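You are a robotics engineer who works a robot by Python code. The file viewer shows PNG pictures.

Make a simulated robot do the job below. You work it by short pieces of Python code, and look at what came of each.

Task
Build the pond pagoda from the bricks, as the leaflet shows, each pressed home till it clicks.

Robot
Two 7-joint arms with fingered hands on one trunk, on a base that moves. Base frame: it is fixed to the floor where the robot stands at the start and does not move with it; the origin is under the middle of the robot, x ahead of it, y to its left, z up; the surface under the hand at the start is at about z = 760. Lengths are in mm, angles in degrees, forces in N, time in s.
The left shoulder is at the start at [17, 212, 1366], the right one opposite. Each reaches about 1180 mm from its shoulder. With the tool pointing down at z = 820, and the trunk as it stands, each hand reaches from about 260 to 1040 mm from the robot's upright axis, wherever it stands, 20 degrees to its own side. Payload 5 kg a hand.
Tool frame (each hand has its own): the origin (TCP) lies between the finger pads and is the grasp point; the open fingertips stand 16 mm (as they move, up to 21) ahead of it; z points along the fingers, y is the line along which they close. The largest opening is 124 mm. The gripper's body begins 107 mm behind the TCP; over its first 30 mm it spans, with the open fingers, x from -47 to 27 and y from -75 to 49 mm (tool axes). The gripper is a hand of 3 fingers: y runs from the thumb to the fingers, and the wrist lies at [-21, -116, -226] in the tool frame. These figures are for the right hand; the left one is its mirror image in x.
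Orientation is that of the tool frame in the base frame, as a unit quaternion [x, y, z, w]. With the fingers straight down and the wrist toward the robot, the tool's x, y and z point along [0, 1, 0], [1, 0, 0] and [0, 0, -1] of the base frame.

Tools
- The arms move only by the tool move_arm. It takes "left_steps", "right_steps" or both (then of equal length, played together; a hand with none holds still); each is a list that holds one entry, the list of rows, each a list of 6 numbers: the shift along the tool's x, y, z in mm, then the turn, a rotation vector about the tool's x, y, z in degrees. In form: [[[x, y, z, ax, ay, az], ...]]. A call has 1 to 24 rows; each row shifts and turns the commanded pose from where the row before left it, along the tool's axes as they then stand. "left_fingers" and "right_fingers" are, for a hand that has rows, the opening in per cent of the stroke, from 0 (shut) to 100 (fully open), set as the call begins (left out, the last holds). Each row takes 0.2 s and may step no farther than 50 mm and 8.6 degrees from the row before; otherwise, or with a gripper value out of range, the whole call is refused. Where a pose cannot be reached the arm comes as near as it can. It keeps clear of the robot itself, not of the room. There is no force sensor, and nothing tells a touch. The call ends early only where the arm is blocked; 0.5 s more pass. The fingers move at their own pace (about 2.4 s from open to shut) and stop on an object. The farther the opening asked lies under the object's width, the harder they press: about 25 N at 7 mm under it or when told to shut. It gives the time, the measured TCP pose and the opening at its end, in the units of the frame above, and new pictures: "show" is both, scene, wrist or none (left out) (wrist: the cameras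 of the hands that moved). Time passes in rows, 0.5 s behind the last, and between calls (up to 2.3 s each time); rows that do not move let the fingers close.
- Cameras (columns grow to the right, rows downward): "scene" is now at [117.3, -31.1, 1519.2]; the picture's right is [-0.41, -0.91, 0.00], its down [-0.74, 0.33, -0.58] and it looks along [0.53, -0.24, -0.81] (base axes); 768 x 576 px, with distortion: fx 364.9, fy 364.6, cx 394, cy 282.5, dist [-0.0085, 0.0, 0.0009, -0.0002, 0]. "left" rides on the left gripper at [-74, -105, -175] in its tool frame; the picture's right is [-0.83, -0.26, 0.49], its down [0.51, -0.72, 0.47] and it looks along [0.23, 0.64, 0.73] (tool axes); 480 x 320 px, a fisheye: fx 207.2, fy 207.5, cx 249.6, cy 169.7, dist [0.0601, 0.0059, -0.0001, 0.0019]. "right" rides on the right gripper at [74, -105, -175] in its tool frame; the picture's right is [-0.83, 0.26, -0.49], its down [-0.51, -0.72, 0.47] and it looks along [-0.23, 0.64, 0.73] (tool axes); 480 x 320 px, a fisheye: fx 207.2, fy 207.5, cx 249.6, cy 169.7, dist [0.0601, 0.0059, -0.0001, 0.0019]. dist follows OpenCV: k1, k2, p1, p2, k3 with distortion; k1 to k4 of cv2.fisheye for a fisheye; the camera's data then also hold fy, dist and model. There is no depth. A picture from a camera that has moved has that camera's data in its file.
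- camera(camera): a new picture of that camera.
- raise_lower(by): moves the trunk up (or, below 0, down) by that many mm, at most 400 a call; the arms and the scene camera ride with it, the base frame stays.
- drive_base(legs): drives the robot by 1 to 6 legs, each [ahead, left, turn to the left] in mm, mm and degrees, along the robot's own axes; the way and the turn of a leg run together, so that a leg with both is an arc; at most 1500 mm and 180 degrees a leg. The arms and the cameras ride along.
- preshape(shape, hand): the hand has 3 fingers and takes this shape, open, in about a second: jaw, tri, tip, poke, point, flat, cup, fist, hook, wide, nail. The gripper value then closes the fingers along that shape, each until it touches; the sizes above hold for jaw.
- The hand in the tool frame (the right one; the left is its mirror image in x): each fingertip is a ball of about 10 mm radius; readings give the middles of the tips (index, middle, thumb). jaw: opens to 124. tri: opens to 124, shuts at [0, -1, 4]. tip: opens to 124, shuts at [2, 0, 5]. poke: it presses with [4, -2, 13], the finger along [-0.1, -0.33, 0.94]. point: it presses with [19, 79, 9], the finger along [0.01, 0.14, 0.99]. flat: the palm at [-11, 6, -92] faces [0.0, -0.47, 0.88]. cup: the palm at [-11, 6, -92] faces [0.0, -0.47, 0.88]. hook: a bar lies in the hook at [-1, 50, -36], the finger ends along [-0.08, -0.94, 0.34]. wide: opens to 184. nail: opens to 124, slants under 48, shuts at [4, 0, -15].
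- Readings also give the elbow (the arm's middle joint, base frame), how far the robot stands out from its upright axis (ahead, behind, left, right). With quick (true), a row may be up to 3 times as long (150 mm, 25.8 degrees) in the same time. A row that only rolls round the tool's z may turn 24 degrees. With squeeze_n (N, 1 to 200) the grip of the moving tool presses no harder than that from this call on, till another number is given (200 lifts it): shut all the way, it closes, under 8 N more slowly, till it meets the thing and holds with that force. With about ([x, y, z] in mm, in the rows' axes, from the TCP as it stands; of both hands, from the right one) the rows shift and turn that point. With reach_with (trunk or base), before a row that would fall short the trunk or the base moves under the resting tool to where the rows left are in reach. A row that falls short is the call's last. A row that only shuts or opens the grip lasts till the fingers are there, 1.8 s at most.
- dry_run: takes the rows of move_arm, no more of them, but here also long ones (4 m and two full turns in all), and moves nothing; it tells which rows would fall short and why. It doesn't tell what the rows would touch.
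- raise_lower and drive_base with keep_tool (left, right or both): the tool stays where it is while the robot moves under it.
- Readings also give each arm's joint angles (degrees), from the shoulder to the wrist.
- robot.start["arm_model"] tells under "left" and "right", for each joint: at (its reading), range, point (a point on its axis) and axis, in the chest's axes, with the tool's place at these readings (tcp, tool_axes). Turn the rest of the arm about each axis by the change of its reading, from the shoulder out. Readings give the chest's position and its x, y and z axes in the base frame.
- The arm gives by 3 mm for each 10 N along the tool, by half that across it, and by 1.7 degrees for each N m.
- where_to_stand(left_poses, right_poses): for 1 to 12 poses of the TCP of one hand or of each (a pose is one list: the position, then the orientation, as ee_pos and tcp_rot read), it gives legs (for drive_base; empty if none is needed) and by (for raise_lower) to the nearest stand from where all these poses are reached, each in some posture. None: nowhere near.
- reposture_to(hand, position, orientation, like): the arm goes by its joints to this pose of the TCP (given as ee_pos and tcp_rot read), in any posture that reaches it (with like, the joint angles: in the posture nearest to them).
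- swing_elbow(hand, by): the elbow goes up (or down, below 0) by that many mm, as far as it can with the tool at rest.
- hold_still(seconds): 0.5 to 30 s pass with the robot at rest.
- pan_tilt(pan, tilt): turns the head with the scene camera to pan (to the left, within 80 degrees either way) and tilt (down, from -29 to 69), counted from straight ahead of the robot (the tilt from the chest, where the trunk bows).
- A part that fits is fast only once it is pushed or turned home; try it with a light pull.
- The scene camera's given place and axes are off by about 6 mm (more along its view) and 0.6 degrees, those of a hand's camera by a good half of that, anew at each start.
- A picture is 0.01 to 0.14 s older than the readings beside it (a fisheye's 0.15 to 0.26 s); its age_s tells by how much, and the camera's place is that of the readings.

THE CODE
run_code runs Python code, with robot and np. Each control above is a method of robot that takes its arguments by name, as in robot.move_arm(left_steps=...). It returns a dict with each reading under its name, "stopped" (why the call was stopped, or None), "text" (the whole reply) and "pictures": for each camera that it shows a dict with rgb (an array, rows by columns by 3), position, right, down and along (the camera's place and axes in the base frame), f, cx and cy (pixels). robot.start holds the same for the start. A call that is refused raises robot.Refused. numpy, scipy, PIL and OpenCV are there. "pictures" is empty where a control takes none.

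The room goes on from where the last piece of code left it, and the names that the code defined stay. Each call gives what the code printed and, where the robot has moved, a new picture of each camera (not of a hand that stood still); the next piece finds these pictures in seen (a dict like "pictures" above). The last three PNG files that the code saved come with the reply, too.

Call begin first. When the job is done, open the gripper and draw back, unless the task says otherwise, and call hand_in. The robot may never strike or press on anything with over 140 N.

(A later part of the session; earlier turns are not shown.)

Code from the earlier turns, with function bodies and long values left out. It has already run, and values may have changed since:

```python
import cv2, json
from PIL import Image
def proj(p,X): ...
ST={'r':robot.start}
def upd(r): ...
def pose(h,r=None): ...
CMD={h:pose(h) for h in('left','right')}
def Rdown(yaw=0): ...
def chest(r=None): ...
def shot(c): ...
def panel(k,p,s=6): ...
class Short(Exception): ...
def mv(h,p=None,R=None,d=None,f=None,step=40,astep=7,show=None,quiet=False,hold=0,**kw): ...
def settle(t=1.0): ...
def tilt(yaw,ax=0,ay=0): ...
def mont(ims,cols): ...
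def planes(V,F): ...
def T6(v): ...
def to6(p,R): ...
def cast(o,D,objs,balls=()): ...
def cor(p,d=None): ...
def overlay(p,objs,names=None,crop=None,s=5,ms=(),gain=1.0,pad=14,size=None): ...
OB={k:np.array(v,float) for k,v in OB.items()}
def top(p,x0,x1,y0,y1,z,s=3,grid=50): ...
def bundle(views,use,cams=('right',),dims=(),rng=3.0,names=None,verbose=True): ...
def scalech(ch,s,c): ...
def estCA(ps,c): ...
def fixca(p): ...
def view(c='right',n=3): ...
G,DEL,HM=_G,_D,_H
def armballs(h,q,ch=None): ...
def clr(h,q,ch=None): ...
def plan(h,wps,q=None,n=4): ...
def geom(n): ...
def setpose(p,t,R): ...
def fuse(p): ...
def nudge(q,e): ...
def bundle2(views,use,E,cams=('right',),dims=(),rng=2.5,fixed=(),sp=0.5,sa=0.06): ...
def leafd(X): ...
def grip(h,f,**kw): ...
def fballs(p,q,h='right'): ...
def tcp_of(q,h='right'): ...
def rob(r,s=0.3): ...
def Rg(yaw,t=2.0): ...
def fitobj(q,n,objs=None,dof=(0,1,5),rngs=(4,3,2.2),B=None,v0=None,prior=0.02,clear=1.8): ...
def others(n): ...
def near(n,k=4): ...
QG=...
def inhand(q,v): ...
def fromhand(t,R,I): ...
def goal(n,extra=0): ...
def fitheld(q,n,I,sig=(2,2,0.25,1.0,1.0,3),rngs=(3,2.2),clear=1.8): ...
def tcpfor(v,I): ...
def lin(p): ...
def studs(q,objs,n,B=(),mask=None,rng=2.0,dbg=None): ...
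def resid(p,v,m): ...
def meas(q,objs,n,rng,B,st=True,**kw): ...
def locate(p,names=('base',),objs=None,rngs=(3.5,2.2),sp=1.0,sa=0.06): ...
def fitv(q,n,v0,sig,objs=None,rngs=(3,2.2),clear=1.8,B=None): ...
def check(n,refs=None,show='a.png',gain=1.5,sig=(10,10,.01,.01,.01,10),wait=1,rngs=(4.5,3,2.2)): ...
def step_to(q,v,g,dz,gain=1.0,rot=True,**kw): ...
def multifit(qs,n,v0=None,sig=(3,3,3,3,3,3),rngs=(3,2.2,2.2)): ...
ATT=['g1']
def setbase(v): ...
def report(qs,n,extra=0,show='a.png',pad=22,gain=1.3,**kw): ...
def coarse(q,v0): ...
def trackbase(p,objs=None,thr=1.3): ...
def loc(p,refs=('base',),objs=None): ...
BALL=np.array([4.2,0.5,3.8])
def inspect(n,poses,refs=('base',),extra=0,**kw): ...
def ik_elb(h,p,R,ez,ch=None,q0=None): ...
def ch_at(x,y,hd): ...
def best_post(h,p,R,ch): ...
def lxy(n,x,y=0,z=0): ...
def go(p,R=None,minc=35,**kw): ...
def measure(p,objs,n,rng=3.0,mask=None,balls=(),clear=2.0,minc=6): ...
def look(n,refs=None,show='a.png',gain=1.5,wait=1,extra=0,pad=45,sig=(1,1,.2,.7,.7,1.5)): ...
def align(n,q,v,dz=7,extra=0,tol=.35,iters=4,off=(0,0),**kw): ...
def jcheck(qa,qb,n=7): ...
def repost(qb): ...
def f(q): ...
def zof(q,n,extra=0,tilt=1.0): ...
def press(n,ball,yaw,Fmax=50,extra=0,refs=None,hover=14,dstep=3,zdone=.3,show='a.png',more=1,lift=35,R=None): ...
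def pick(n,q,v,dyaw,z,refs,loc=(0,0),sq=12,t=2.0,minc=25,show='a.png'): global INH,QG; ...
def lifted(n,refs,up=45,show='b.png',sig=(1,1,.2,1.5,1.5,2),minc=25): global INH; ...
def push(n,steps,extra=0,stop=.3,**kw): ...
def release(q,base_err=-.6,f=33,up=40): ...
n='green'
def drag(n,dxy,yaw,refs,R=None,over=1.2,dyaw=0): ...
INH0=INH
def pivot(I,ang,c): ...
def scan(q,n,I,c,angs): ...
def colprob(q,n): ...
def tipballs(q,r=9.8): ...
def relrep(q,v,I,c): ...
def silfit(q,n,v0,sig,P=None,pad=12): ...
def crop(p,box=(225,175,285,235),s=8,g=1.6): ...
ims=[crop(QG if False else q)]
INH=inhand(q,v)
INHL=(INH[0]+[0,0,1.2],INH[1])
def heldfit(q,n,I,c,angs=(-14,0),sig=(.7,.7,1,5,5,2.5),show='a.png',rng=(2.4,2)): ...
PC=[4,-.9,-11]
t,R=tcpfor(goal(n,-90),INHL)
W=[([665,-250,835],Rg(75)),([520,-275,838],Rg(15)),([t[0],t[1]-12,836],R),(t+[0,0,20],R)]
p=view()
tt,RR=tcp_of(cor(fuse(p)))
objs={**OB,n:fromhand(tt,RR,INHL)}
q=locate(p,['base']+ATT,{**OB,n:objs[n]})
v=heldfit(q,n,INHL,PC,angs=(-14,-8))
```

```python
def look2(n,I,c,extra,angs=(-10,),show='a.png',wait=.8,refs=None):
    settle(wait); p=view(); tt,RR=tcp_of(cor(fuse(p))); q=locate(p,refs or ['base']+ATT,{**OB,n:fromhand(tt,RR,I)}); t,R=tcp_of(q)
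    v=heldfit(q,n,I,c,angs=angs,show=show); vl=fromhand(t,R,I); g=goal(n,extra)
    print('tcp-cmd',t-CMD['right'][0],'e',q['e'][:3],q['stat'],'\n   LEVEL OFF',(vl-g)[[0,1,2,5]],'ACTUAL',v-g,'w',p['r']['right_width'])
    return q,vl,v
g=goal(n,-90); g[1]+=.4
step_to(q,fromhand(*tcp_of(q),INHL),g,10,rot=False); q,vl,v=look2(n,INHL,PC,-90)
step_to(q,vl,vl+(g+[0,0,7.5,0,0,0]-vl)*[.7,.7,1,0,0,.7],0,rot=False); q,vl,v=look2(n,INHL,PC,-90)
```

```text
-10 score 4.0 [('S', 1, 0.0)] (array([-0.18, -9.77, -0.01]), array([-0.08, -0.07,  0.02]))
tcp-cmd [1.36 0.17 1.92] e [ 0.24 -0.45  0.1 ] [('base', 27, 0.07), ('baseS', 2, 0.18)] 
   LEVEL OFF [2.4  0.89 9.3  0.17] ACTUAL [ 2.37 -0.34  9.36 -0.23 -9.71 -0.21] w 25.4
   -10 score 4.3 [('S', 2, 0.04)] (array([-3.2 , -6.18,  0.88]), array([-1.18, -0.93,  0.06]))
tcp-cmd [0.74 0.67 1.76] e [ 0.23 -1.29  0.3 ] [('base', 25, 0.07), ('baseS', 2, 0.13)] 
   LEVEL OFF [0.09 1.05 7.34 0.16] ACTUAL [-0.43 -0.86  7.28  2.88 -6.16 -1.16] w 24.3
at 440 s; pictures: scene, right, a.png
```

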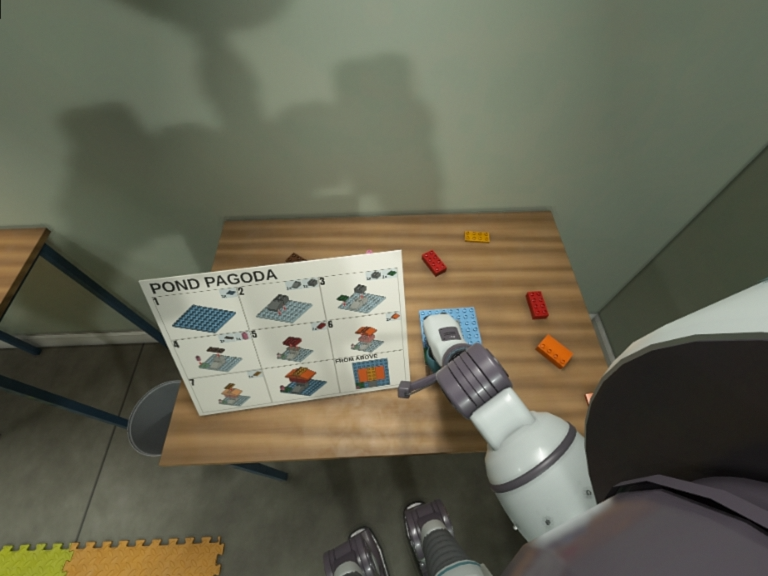

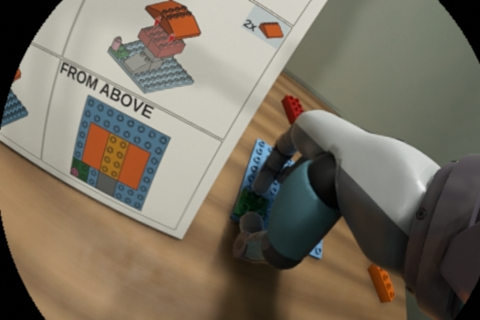

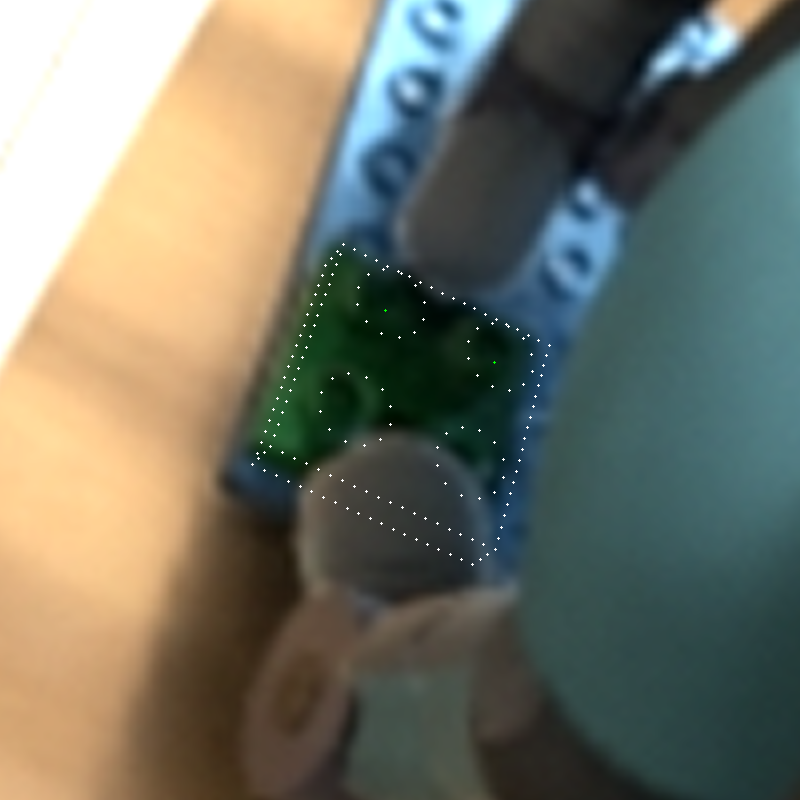

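```python
ims=[crop(q,g=3)]
for d in([0,-.7,-2.5],[0,0,-2],[0,0,-1.5]):
    mv('right',d=d,step=4,quiet=True); q,vl,v=look2(n,INHL,PC,-90,angs=(-5,0),show=None); ims.append(crop(q,g=3))
ims.append(overlay(q,{**OB,n:goal(n,-90)+[0,0,3.1,0,0,0]},[n,'base'],crop=(225,175,285,235),s=8,gain=3))
Image.fromarray(mont(ims,3)).save('a.png')
```

```text
-5 score 3.0 [('S', 2, 0.17)] (array([-0.04, -5.99,  1.14]), array([ 0.38, -0.02,  0.08]))
   0 score 3.0 [('S', 1, 0.02)] (array([-0.53, -0.07,  0.1 ]), array([-0.3 ,  0.23, -0.7 ]))
tcp-cmd [0.34 0.82 2.29] e [ 0.57 -0.84  0.61] [('base', 26, 0.1), ('baseS', 2, 0.26)] 
   LEVEL OFF [-0.31  0.5   5.37  0.1 ] ACTUAL [-0.32  0.19  5.32 -0.29 -5.9  -1.27] w 23.8
   -5 score 2.7 [('S', 1, 0.02)] (array([-1.17, -3.04,  0.76]), array([-0.6 , -0.16, -0.33]))
   0 score 2.7 [('S', 1, 0.02)] (array([-0.71,  0.22,  0.22]), array([-0.37,  0.17, -0.69]))
tcp-cmd [0.83 0.65 3.26] e [-0.08 -1.24 -0.28] [('base', 26, 0.09), ('baseS', 2, 0.22)] 
   LEVEL OFF [0.18 0.33 4.34 0.11] ACTUAL [ 0.42 -0.01  5.04  0.48  0.21 -0.11] w 23.8
   -5 score 4.2 [('E', 2, 0.0), ('S', 2, 0.09)] (array([-1.35, -3.93,  1.41]), array([-0.55, -0.1 , -0.6 ]))
   0 score 4.1 [('E', 2, 0.01), ('S', 2, 0.15)] (array([-2.08, -1.  ,  1.13]), array([-0.25, -0.24, -0.5 ]))
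tcp-cmd [0.35 0.7  4.48] e [ 0.32 -0.84  0.06] [('base', 27, 0.09), ('baseS', 2, 0.17)] 
   LEVEL OFF [-0.29  0.39  4.06  0.09] ACTUAL [-0.25 -0.63  4.66  1.07 -3.88 -1.53] w 24.0
at 444 s; pictures: scene, right, a.png
```

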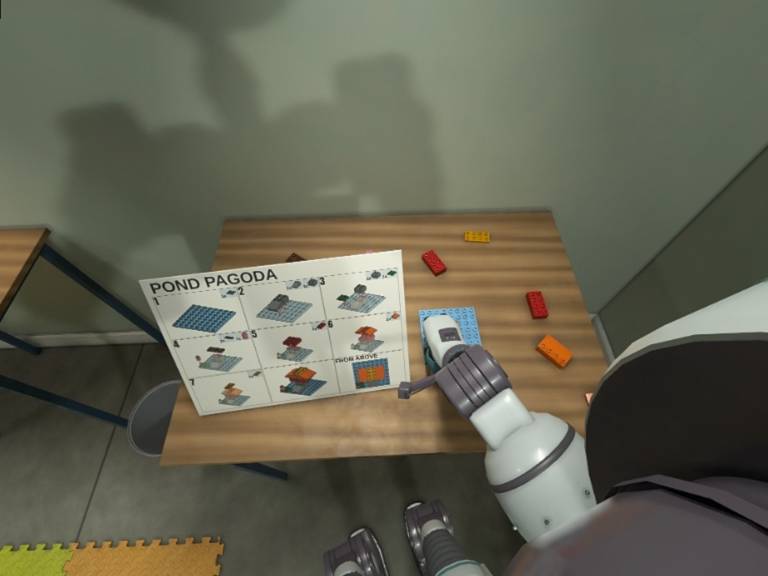

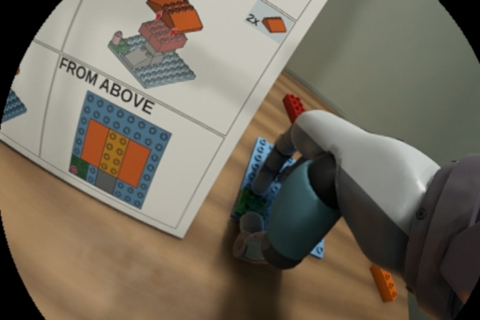

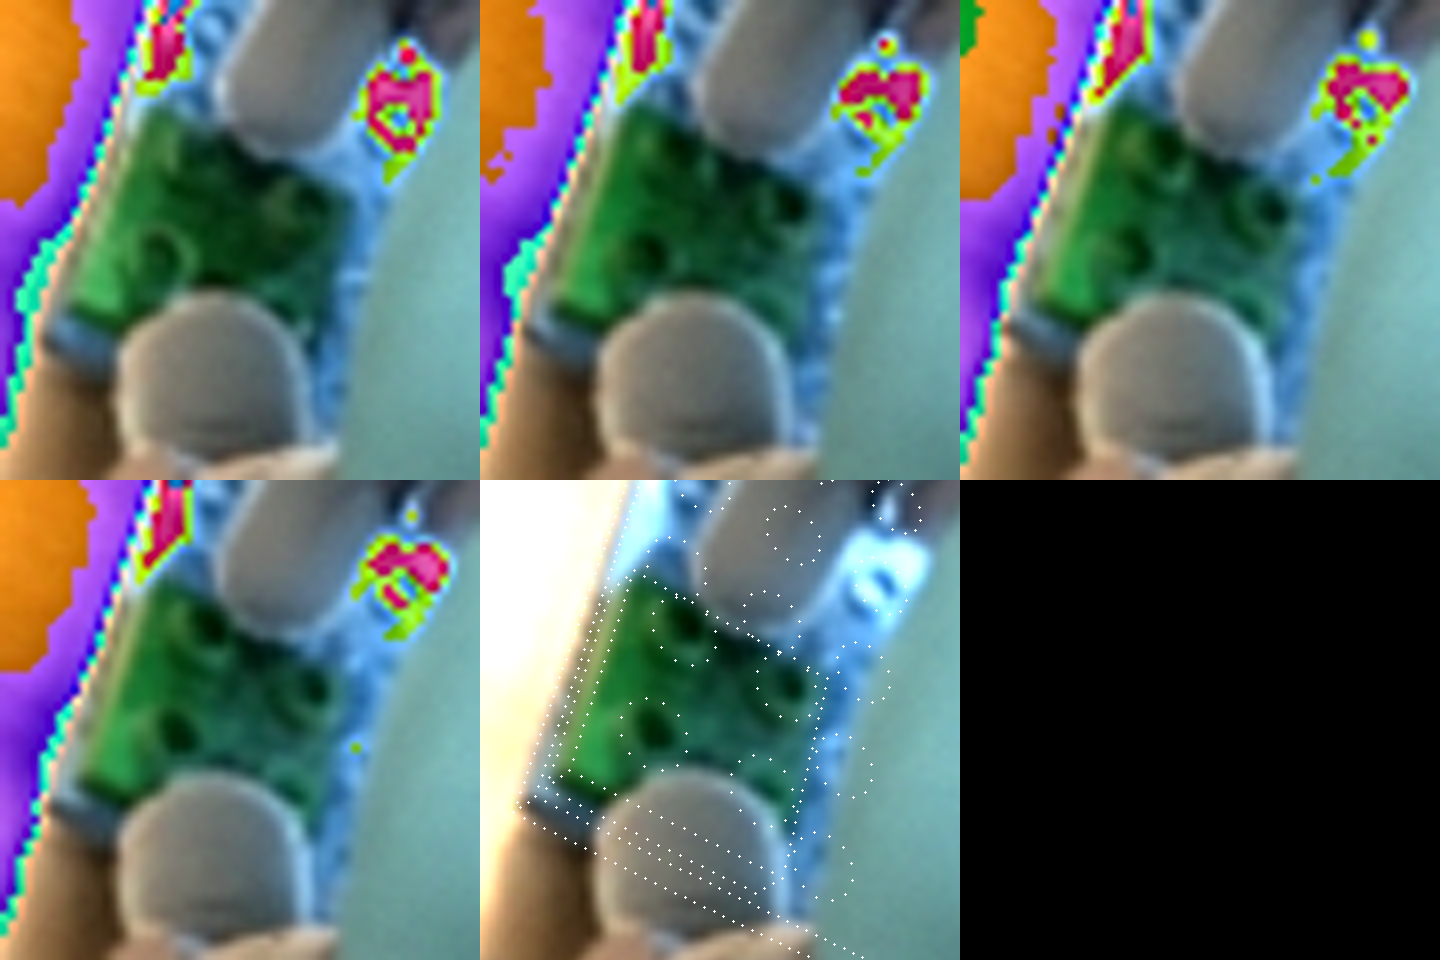

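```python
def crop(p,box=(225,175,285,235),s=8,g=1.6):
    x0,y0,x1,y1=box; return cv2.resize(np.clip(p['rgb'][y0:y1,x0:x1]*float(g),0,255).astype(np.uint8),None,fx=s,fy=s,interpolation=cv2.INTER_CUBIC)
mv('right',d=[0,0,2.8],step=2,quiet=True,hold=2); r=grip('right',29); r=settle(.8); print(r['right_width'])
mv('right',d=[0,0,12],step=3,quiet=True); mv('right',d=[0,0,52],step=12,quiet=True)
OB[n]=goal(n,-90)+[0,0,3,0,0,0]; ATT.append(n)
go([500,-262,845],Rg(20),step=20,quiet=True); upd(robot.preshape(shape='poke',hand='right'))
IP3=[([505,-255,845],tilt(20,-10,0)),([530,-262,848],tilt(80,-10,0))]; plan('right',IP3)
qs,vs=inspect(n,IP3,refs=['base','gs','g2'],extra=-90,gain=1.6); print(OB['base'])
```

```text
36.2
    (101, 'fing', 'wall', 304, 'table', 204) [51.3, -597.6, 1012.6]
[ 505. -255.  845.] q [-28.  28.   5. 140.   9. -54.  22.] e 0.0 elb [  12. -588. 1015.] end (97, 'fing', 'wall', 302, 'table', 195) worst (97, 'fing')
[ 530. -262.  848.] q [-19.  72.  -6. 123.  91. -31. -49.] e 0.0 elb [ 269. -737. 1218.] end (67, 'fing', 'wall', 188, 'table', 232) worst (67, 'fing')
[(array([ 0.39,  0.86, -0.06]), [('base', 33, 0.1), ('baseS', 30, 0.13), ('gs', 15, 0.08), ('gsS', 2, 0.22), ('g2', 13, 0.13), ('g2S', 3, 0.07)]), (array([0.06, 1.27, 0.39]), [('base', 54, 0.12), ('baseS', 30, 0.16), ('gs', 20, 0.07), ('gsS', 2, 0.06), ('g2', 24, 0.19), ('g2S', 4, 0.11)])]
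green off goal [ 0.05  0.38  2.29 -0.    1.36 -0.42] [(12, 0.15), (4, 0.31), (7, 0.07), (4, 0.13)]
[ 516.67 -231.61  761.51    0.      0.      1.74]
at 458 s; pictures: scene, right, a.png
```

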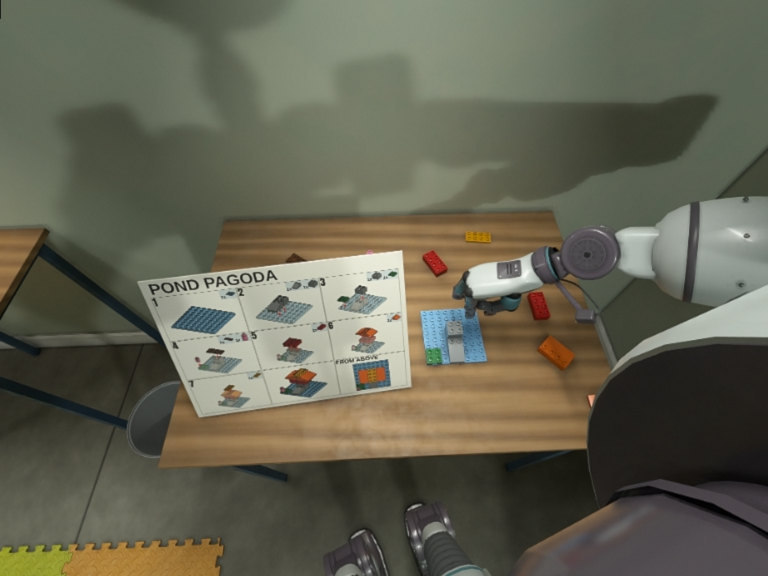

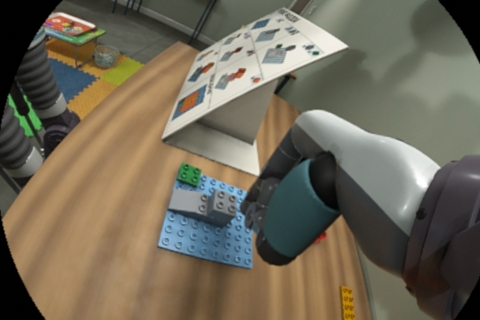

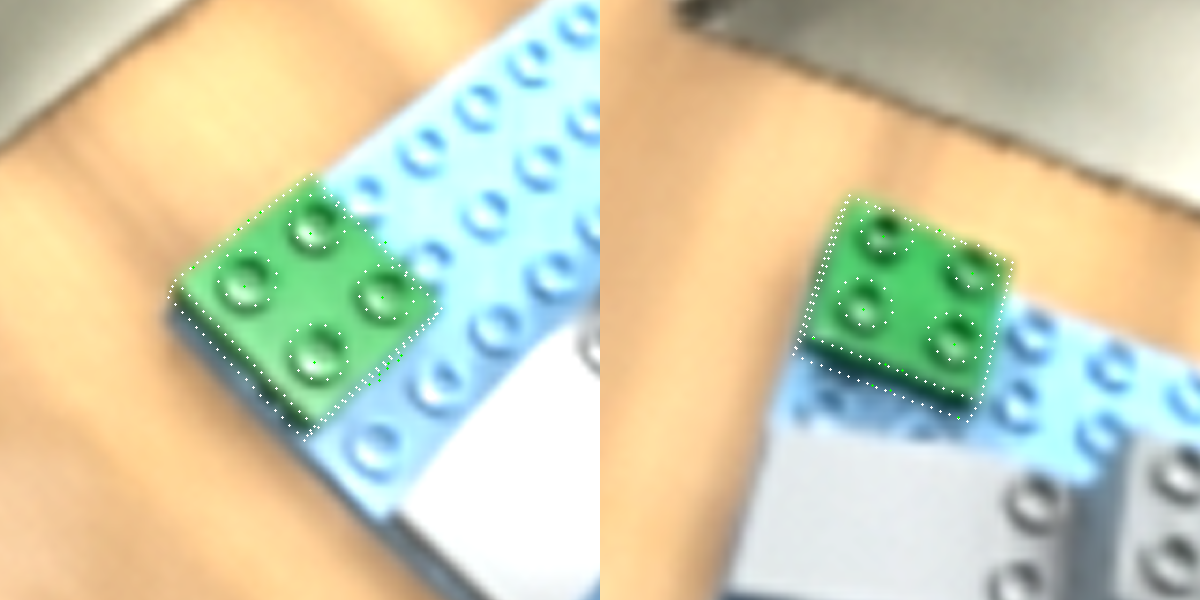

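```python
OB[n]=vs[0]
def elbow_to(z):
    d=z-ST['r']['right_elbow'][2]
    if abs(d)>30:
        r=upd(robot.swing_elbow(hand='right',by=float(d))); print('elbow',r['right_joint angles'],r['right_elbow'],pose('right')[0]-CMD['right'][0])
def press(n,ball,yaw,Fmax=50,extra=0,refs=None,hover=14,dstep=3,zdone=.3,show='a.png',more=1,lift=35,R=None,Fmin=8):
    R=R or Rdown(yaw); refs=refs or ['base']+[k for k in ATT if k!=n]
    def tgt():
        g=goal(n,extra); g[2]=OB[n][2]; t,Rb=T6(g); return t+Rb.apply(ball)-R.apply(BALL)
    mv('right',tgt()+[0,0,hover],R,step=10,quiet=True); print(clr('right',ST['r']['right_joint angles']))
    settle(1); p=view(n=2); trackbase(p,thr=2.2); q=locate(p,refs); err=tcp_of(q)[0]-CMD['right'][0]
    mv('right',tgt()+[0,0,4]-err,step=5,quiet=True); settle(.7); q=locate(view(n=2),refs); t=tcp_of(q)[0]; err=t-CMD['right'][0]; print('aim err',t-tgt()-[0,0,4],q['stat'],zof(q,n,extra)[:2])
    z0=tgt()[2]-(OB[n][2]-goal(n)[2])
    mv('right',d=np.r_[(tgt()-t)[:2]*.7,-5],step=4,quiet=True); left=None; hist=[]
    while True:
        settle(.6); q=locate(view(n=2),refs); t=tcp_of(q)[0]; d,st,ms=zof(q,n,extra); F=(t-CMD['right'][0]-err)[2]*3.33; OB[n][2]=goal(n)[2]+np.clip(d[2],0,4)
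        print('tcp',t,'finger over home',round(t[2]-z0,2),'F',round(F),'part',d[2:5],st,'e',q['e'][:2]); hist.append((F,d[2]))
        if left is None and d[2]<zdone and F>Fmin: left=more
        if left is not None:
            if left==0: break
            left-=1
        if F+dstep*3.33>Fmax+4 or len(hist)>14: break
        mv('right',d=[0,0,-dstep],step=4,quiet=True)
    if show: Image.fromarray(overlay(q,{**OB,n:goal(n,extra)+d},[n],size=800,pad=35,gain=1.5,ms=ms)).save(show)
    mv('right',d=[0,0,F/3.33+7],step=1.5,quiet=True); mv('right',d=[0,0,lift],step=12,quiet=True)
    return hist
elbow_to(1030)
go([490,-225,845],Rdown(15),step=20,quiet=True); go([470,-190,825],Rdown(10),step=15,quiet=True,minc=15)
h=press(n,[0,0,6.4+9],10,Fmax=36,extra=-90,Fmin=20)
```

```text
elbow [-16.8, 41.6, 11.2, 123.3, 78.2, -63.8, -53.0] [143.4, -643.8, 1033.7] [-0.6  1.2 -0.7]
    (67, 'fing', 'wall', 312, 'table', 183) [2.4, -453.5, 941.0]
    (34, 'hand', 'wall', 330, 'table', 171) [-2.0, -457.7, 942.9]
(32, 'hand', 'wall', 333, 'table', 160)
   PLATE NOT FOUND WELL (np.int64(1), 1) [-0.1  -0.66  0.11  0.   -0.   -0.32]
aim err [ 1.48 -0.18  1.94] [('base', 23, 0.04), ('gs', 1, 0.11)] (array([0.  , 0.  , 2.29, 0.  , 0.  , 0.  ]), [])
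tcp [ 469.26 -189.07  792.14] finger over home 5.03 F 6 part [2.29 0.   0.  ] [] e [0.23 0.6 ]
tcp [ 469.5  -188.87  791.94] finger over home 4.83 F 15 part [2.29 0.   0.  ] [] e [0.13 0.53]
tcp [ 469.92 -189.36  791.26] finger over home 4.14 F 23 part [2.29 0.   0.  ] [] e [-0.13  0.42]
tcp [ 468.98 -189.48  791.32] finger over home 4.21 F 33 part [2.29 0.   0.  ] [] e [0.14 0.44]
at 476 s; pictures: scene, right, a.png
```

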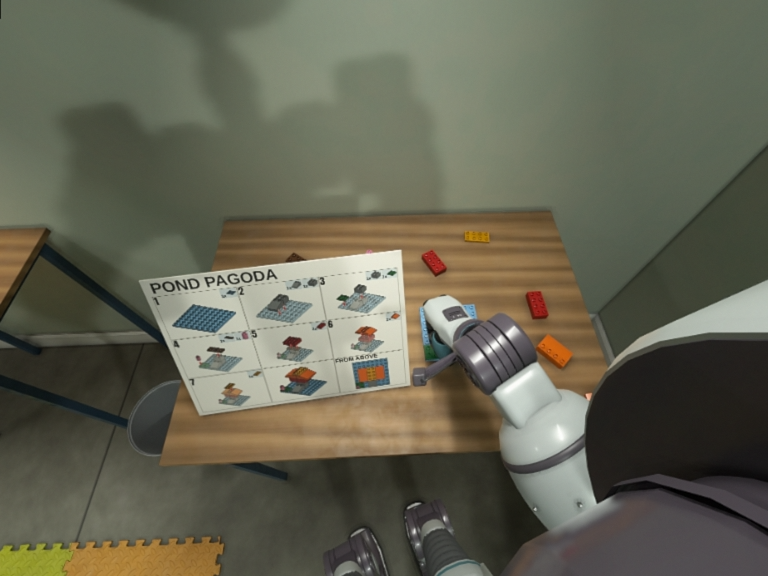

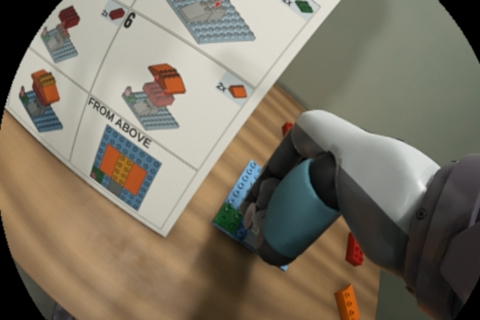

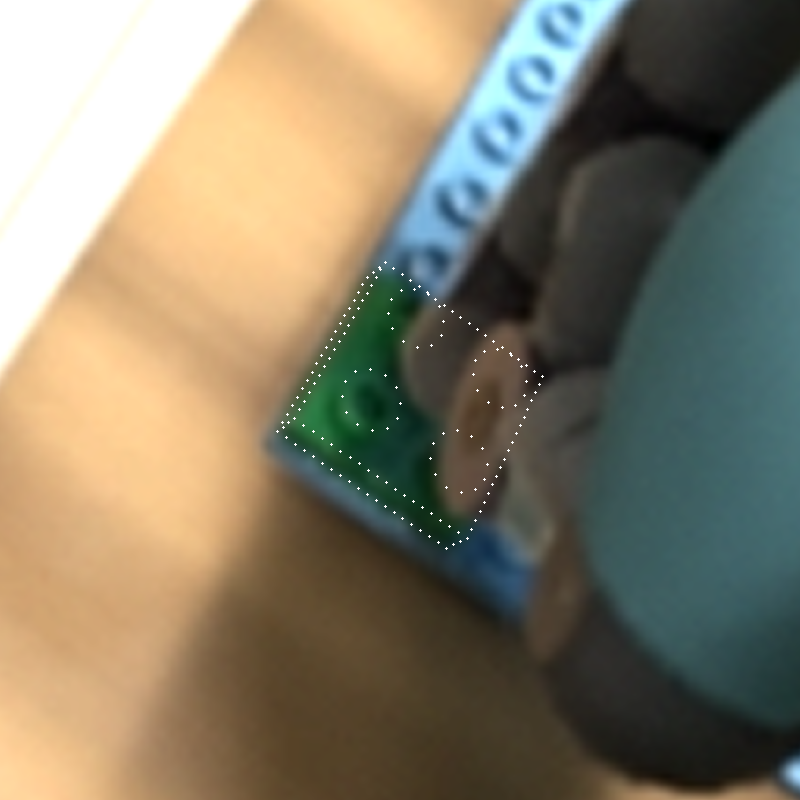

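```python
print(CMD['right'][0]); mv('right',d=[0,0,15],quiet=True)
IP4=[([480,-255,845],tilt(45,-32,0)),([500,-255,845],tilt(80,-25,0))]; plan('right',IP4)
qs,vs=inspect(n,IP4,refs=['base','gs','g2'],extra=-90,gain=1.6); print(OB['base'])
Image.fromarray(np.hstack([crop(qq,box=tuple((np.r_[proj(qq,OB[n][:3])[0]-35,proj(qq,OB[n][:3])[0]+35]).astype(int)),s=9,g=1.5)[:620,:620] for qq in qs])).save('b.png')
```

```text
[ 467.49 -190.75  830.04]
[ 480. -255.  845.] q [-44.  46.   5. 130.  16.  -3.  16.] e 0.0 elb [  42. -704. 1144.] end (77, 'fing', 'wall', 221, 'table', 157) worst (46, 'fing')
[ 500. -255.  845.] q [-16.  84. -25. 121.  -4.  17.  47.] e 0.0 elb [ 316. -741. 1294.] end (54, 'fing', 'wall', 184, 'table', 182) worst (54, 'fing')
   plate moved [ 5.52 -0.94 -0.52] (np.int64(19), 20)
[(array([-0.07, -0.04,  0.14]), [('base', 63, 0.15), ('baseS', 20, 0.1), ('gs', 38, 0.08), ('gsS', 2, 0.2), ('g2', 12, 0.12)]), (array([-0.59,  0.63, -0.63]), [('base', 48, 0.06), ('baseS', 21, 0.12), ('gs', 20, 0.12), ('gsS', 2, 0.21), ('g2', 23, 0.21), ('g2S', 1, 0.93)])]
green off goal [ 1.33  1.02 -0.43  1.97  1.18  0.59] [(4, 0.16), (4, 0.06), (3, 0.03), (4, 0.08)]
[ 522.19 -232.55  761.51    0.      0.      1.22]
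at 483 s; pictures: scene, right, a.png, b.png
```

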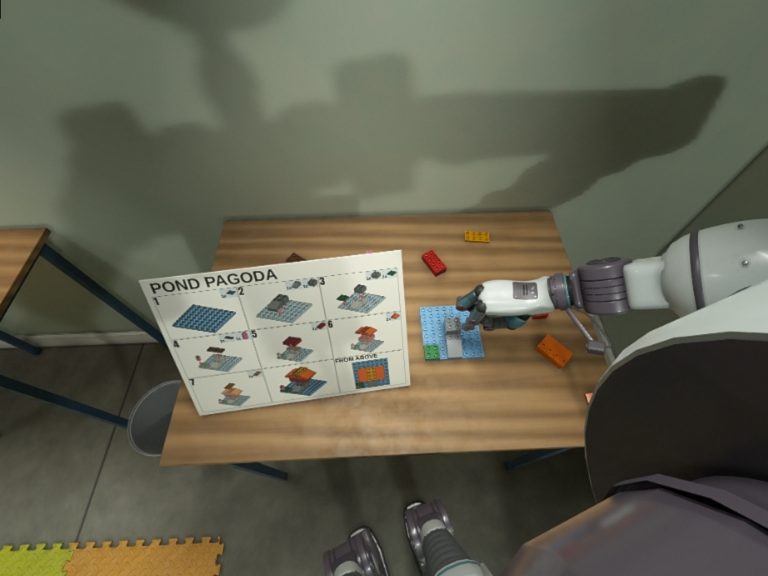

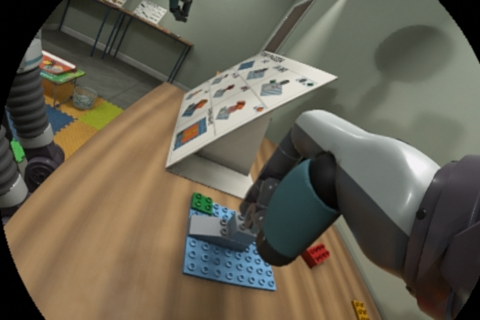

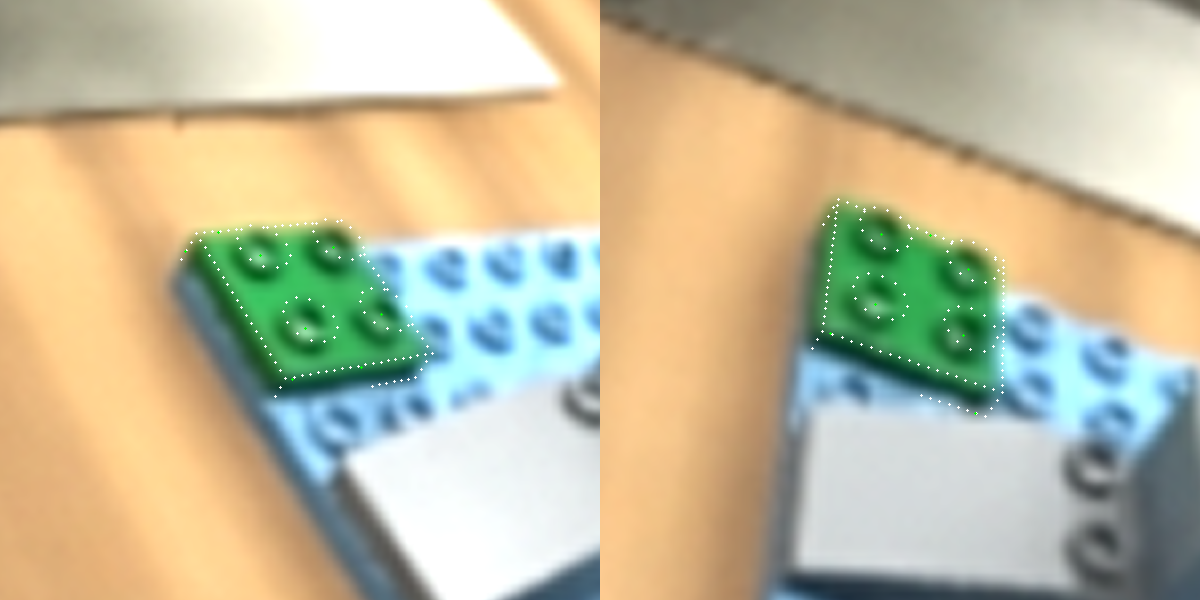

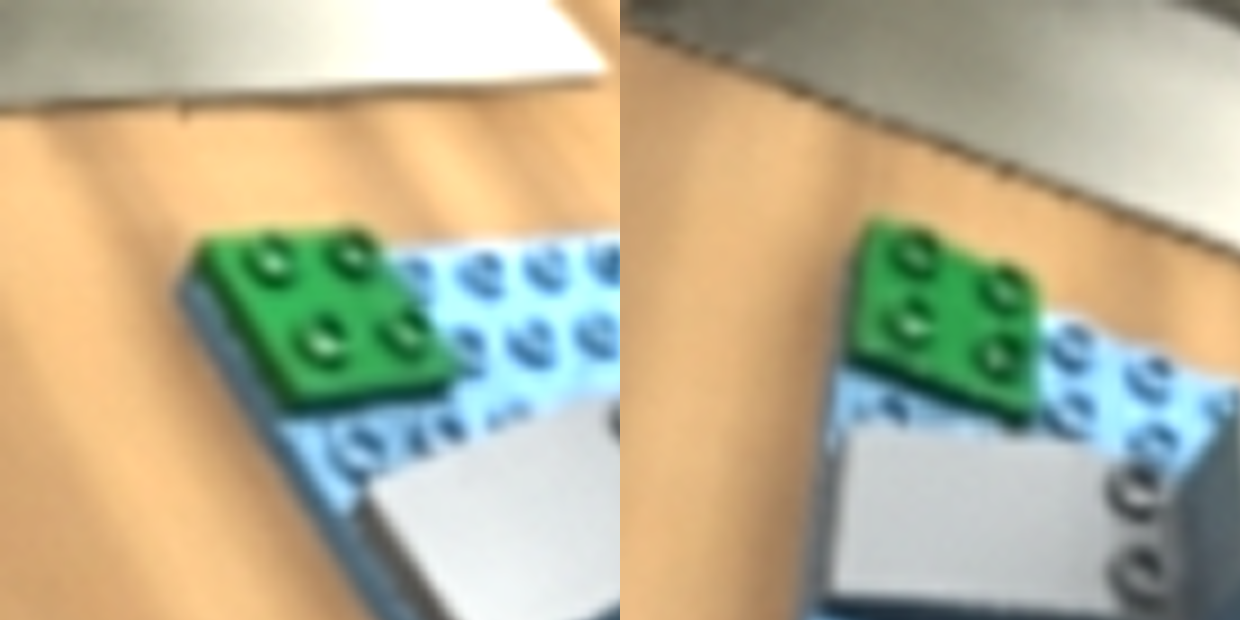

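```python
def zfit(qs,n,extra=0):
    out=[]
    for q in qs:
        best=None
        for z0 in(0,1.5,3):
            v,M=multifit([q],n,v0=goal(n,extra)+[0,0,z0,0,0,0],sig=(.05,.05,5,.1,.1,.1),rngs=(2.4,2.2))
            sc=sum((m['w'].repeat(2 if 'si' in m else 1)*np.exp(-(resid(qq,v,m)/.3)**2)).sum()*(2 if 'si' in m else 1) for qq,m in M)
            if best is None or sc>best[0]: best=(sc,v[2]-goal(n)[2],[(len(m['w']),round(float(np.median(np.abs(resid(qq,v,m)))),2)) for qq,m in M])
        out.append(best[1]); print('  ',n,'z over home',round(best[1],2),best[2])
    return out
qs=[locate(nudge(qq,-qq['e']),['base']) for qq in qs]
zfit(qs,n,-90); zfit(qs,'gs'); zfit(qs,'g2')
print(ST['r']['right_joint angles'])
```

```text
green z over home 0.53 [(20, 0.11), (4, 0.09)]
   green z over home 0.16 [(6, 0.12), (4, 0.24)]
   gs z over home 0.22 [(38, 0.07), (2, 0.16)]
   gs z over home 0.07 [(20, 0.1), (2, 0.23)]
   g2 z over home -0.18 [(13, 0.11)]
   g2 z over home 0.04 [(23, 0.22), (1, 0.84)]
[-7.3, 85.4, -34.8, 120.8, 1.9, 16.7, 42.5]
at 483 s; pictures: none, as the robot has not moved
```

```python
OB[n]=goal(n,-90)
go([560,-320,880],tilt(80,-25,0),step=25); elbow_to(1050)
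go([620,-300,880],Rg(80),step=25); elbow_to(1030)
upd(robot.preshape(shape='tri',hand='right')); grip('right',26)
n='pink'; yaw=85; pg=OB[n][:3]-Rg(yaw).apply([0,1.5,0])
W=[([720,-180,850],Rg(yaw)),([pg[0],pg[1],815],Rg(yaw)),([pg[0],pg[1],781],Rg(yaw))]; plan('right',W)
```

```text
right at [ 559.5 -320.4  880.4] err [-0.5 -0.4  0.4] aerr [-0.07  0.15 -0.19] w 0.0 j [-8.0, 94.5, -32.7, 114.7, 12.3, 28.1, 38.9]
    (130, 'fing', 'wall', 193, 'table', 219) [348.3, -733.6, 1372.1]
elbow [70.8, 93.7, -106.0, 115.8, -0.7, 27.7, 50.3] [321.1, -745.5, 1350.1] [ 5.  -0.5  7.4]
right at [ 620.9 -299.3  879.4] err [ 0.9  0.7 -0.6] aerr [ 0.08  0.06 -0.1 ] w 0.0 j [76.1, 85.1, -100.3, 115.8, -74.8, 28.2, 130.1]
    (136, 'fing', 'wall', 206, 'table', 284) [378.1, -714.0, 1332.6]
elbow [-2.2, 43.6, 10.6, 115.8, -104.6, 77.5, 130.6] [231.8, -621.1, 1024.8] [ 1.1  0.7 -0.5]
[ 720. -180.  850.] q [  21.   36.   -8.  100. -112.   80.  128.] e 0.0 elb [ 351. -518.  989.] end (150, 'hand', 'wall', 107, 'table', 149) worst (131, 'fing')
[739.74 -54.83 815.  ] q [  29.   26.  -17.   92. -121.   77.  131.] e 0.0 elb [ 387. -424.  967.] end (82, 'fore', 'wall', 87, 'table', 127) worst (82, 'fore')
[739.74 -54.83 781.  ] q [  28.   25.  -17.   89. -121.   74.  128.] e 0.0 elb [ 380. -420.  961.] end (82, 'fore', 'wall', 87, 'table', 121) worst (82, 'fore')
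at 500 s; pictures: scene, right
```

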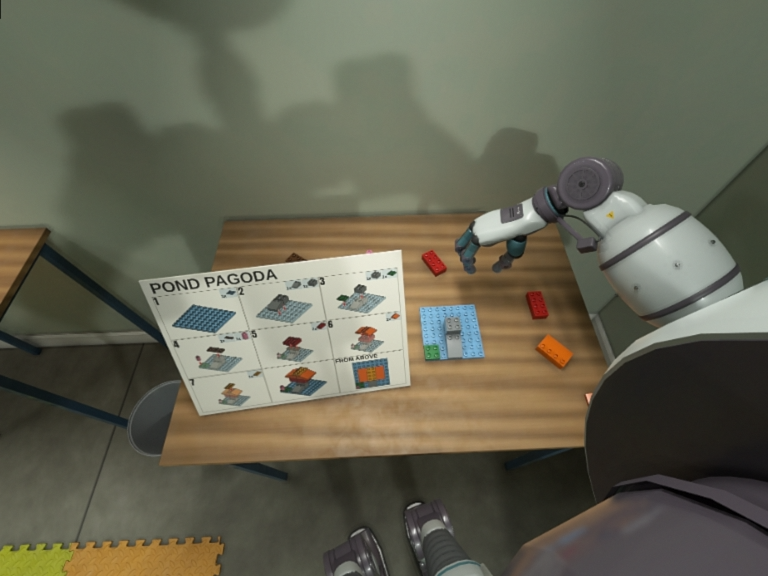

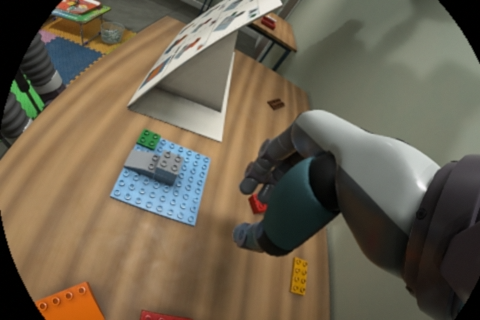

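```python
def wristflip():
    qa=np.array(ST['r']['right_joint angles']); s=np.sign(qa[5])
    qb=qa.copy(); qb[5]=14*s; qc=qb.copy(); qc[4]-=180*np.sign(qa[4]); qc[6]-=180*np.sign(qa[6]); qc[5]*=-1; qd=qc.copy(); qd[5]=-qa[5]
    seq=[qa,qb,qc,qd]; print(np.array(seq))
    for a,b in zip(seq,seq[1:]):
        o=jcheck(a,b)
        if o[:,2:].min()<70 or o[:,1].min()<850: print('not clear'); return False
    for b in seq[1:]: repost(b)
    return True
go([520,-380,880],Rg(75),step=30)
wristflip()
```

```text
right at [ 520.6 -377.7  879. ] err [ 0.6  2.3 -1. ] aerr [-0.03  0.04 -0.17] w 31.3 j [-23.9, 38.3, 29.0, 125.3, -102.0, 75.9, 126.7]
    (166, 'fing', 'wall', 279, 'table', 238) [89.7, -646.7, 1043.7]
[[ -23.9   38.3   29.   125.3 -102.    75.9  126.7]
 [ -23.9   38.3   29.   125.3 -102.    14.   126.7]
 [ -23.9   38.3   29.   125.3   78.   -14.   -53.3]
 [ -23.9   38.3   29.   125.3   78.   -75.9  -53.3]]
  dev 261.0 minz 879.0 leaf 166.0 wall 121.0
  dev 62.0 minz 1044.0 leaf 263.0 wall 100.0
  dev 261.0 minz 879.0 leaf 166.0 wall 121.0
[-21.4, 34.8, 29.8, 125.2, -100.4, 18.3, 122.9] [722.0, -377.3, 1042.9] [92.4, -622.4, 1023.9]
[-24.6, 39.3, 28.7, 125.5, 75.9, -12.6, -50.7] [721.7, -376.8, 1044.0] [92.6, -654.5, 1053.4]
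[-23.9, 38.5, 28.8, 125.4, 77.9, -75.8, -53.0] [517.6, -378.1, 876.6] [91.1, -646.4, 1048.8]
at 513 s; pictures: scene, right
```

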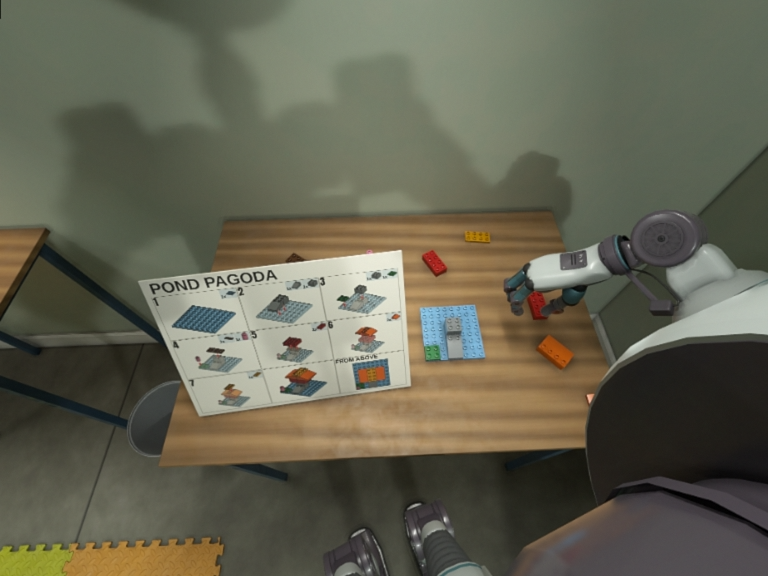

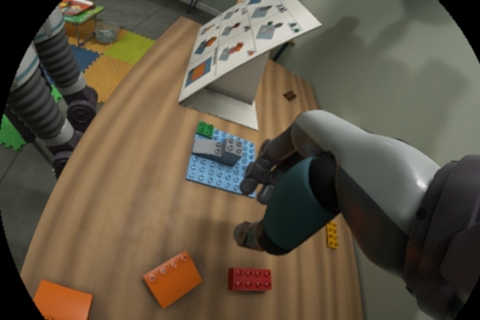

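```python
W=[([660,-290,870],Rg(yaw))]+W; plan('right',W)
for w in W[:3]: go(*w,step=30,quiet=True)
q,v,k=check(n,refs=['base','r1'],sig=(10,10,.01,.01,.01,.01))
```

```text
[ 660. -290.  870.] q [  6.  43.   6. 109.  77. -80. -56.] e 0.0 elb [ 275. -601. 1018.] end (152, 'fing', 'wall', 167, 'table', 178) worst (148, 'fing')
[ 720. -180.  850.] q [ 21.  36.  -7. 100.  68. -80. -52.] e 0.0 elb [ 350. -516.  988.] end (150, 'hand', 'wall', 107, 'table', 148) worst (144, 'hand')
[739.74 -54.83 815.  ] q [ 29.  26. -16.  93.  59. -77. -49.] e 0.0 elb [ 386. -422.  965.] end (81, 'fore', 'wall', 87, 'table', 125) worst (81, 'fore')
[739.74 -54.83 781.  ] q [ 28.  25. -17.  89.  59. -74. -52.] e 0.0 elb [ 379. -418.  960.] end (81, 'fore', 'wall', 87, 'table', 120) worst (81, 'fore')
    (153, 'fing', 'wall', 164, 'table', 186) [277.5, -606.5, 1025.8]
    (151, 'hand', 'wall', 105, 'table', 155) [354.3, -524.7, 996.9]
    (84, 'fore', 'wall', 85, 'table', 131) [391.6, -428.0, 972.3]
tcp [740.43 -56.65 816.29] -cmd [ 0.7  -1.82  1.29] e [-1.4  -0.37  0.41] [('base', 39, 0.08), ('baseS', 1, 0.25)] 
   pink [738.35 -53.28 761.51  -0.    -0.   -11.47] moved [-1.52  0.06 -0.   -0.   -0.   -0.  ] [('E', 10, 0.08), ('S', 1, 0.07)]
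at 519 s; pictures: scene, right, a.png
```

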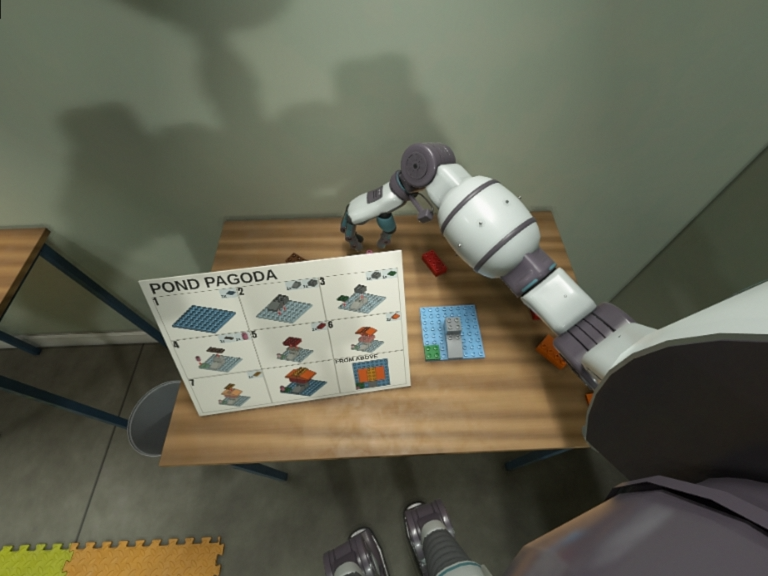

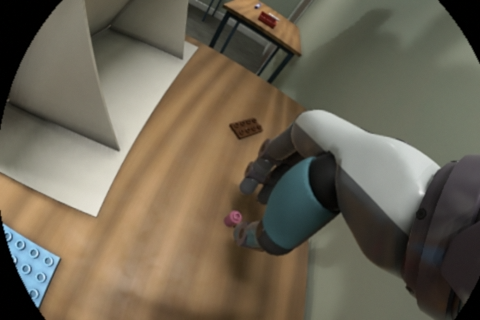

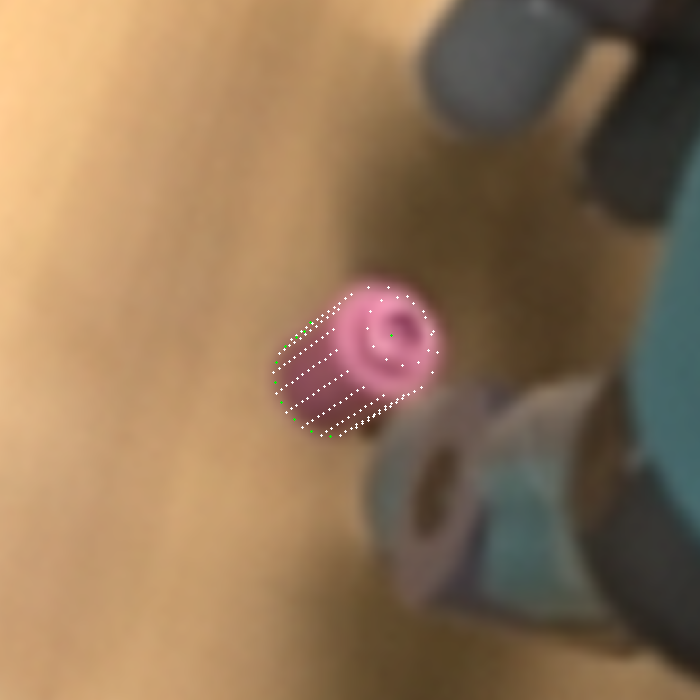

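```python
vb,ms,st=fitv(q,'brown',OB['brown'],(10,10,.01,.01,.01,10),rngs=(5,3.5,2.2)); print('brown',vb,st); OB['brown']=vb
OB[n]=v; err=tcp_of(q)[0]-CMD['right'][0]; pg=OB[n][:3]-Rg(yaw).apply([0,1.8,0])
go(np.r_[pg[:2],780.8]-err,step=7,quiet=True)
PS=(5,5,.01,.01,.01,.01)
q,v,k=check(n,refs=['base','brown'],sig=PS,show=None); d=np.r_[(v[:3]-Rg(yaw).apply([0,1.8,0]))[:2],780.8]-tcp_of(q)[0]; print('aim err',-d); OB[n]=v
if np.abs(d).max()>.9: mv('right',d=d*.8,quiet=True)
r=grip('right',0,squeeze_n=8); r=settle(1); print(r['right_width'],r['right_fingertips'])
q,v,k=check(n,refs=['base','brown'],sig=(3,3,.05,1,1,.01),wait=0); INH=inhand(q,v); QG=q; print(INH[0])
q,v=lifted(n,['base','brown'],sig=(1,1,.2,2,2,.01))
```

```text
brown [725.52 123.15 761.51  -0.    -0.    51.93] [('E', 11, 0.08), ('S', 8, 0.15)]
    (84, 'fore', 'wall', 88, 'table', 124) [382.1, -427.0, 964.9]
tcp [737.61 -54.27 781.86] -cmd [ 0.11 -1.02  2.36] e [-2.3  -0.03  0.25] [('base', 26, 0.06), ('brown', 17, 0.1), ('brownS', 8, 0.27)] 
   pink [738.42 -53.68 761.51  -0.    -0.   -11.47] moved [ 0.06 -0.4  -0.   -0.   -0.    0.  ] [('E', 9, 0.12), ('S', 1, 0.05)]
aim err [-0.65  1.2   1.06]
5.2 [[12.8, 7.2, 5.2], [-11.5, 12.4, 5.1], [0.6, -14.9, 3.1]]
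tcp [738.84 -55.22 780.98] -cmd [ 0.81 -1.01  2.32] e [-1.68 -0.12  0.79] [('base', 26, 0.09), ('brown', 17, 0.11), ('brownS', 8, 0.26)] 
   pink [741.5  -53.71 761.51  -0.     0.02 -11.47] moved [ 3.08 -0.03  0.   -0.    0.02  0.  ] []
[-2.45  1.04 19.52]
    (80, 'cam', 'wall', 88, 'table', 132) [396.3, -433.3, 971.1]
slip [0. 0. 0. 0. 0. 0.] pose [741.49 -52.99 805.2    0.03  -0.01 -11.46] [] 5.2
at 527 s; pictures: scene, right, a.png, b.png
```

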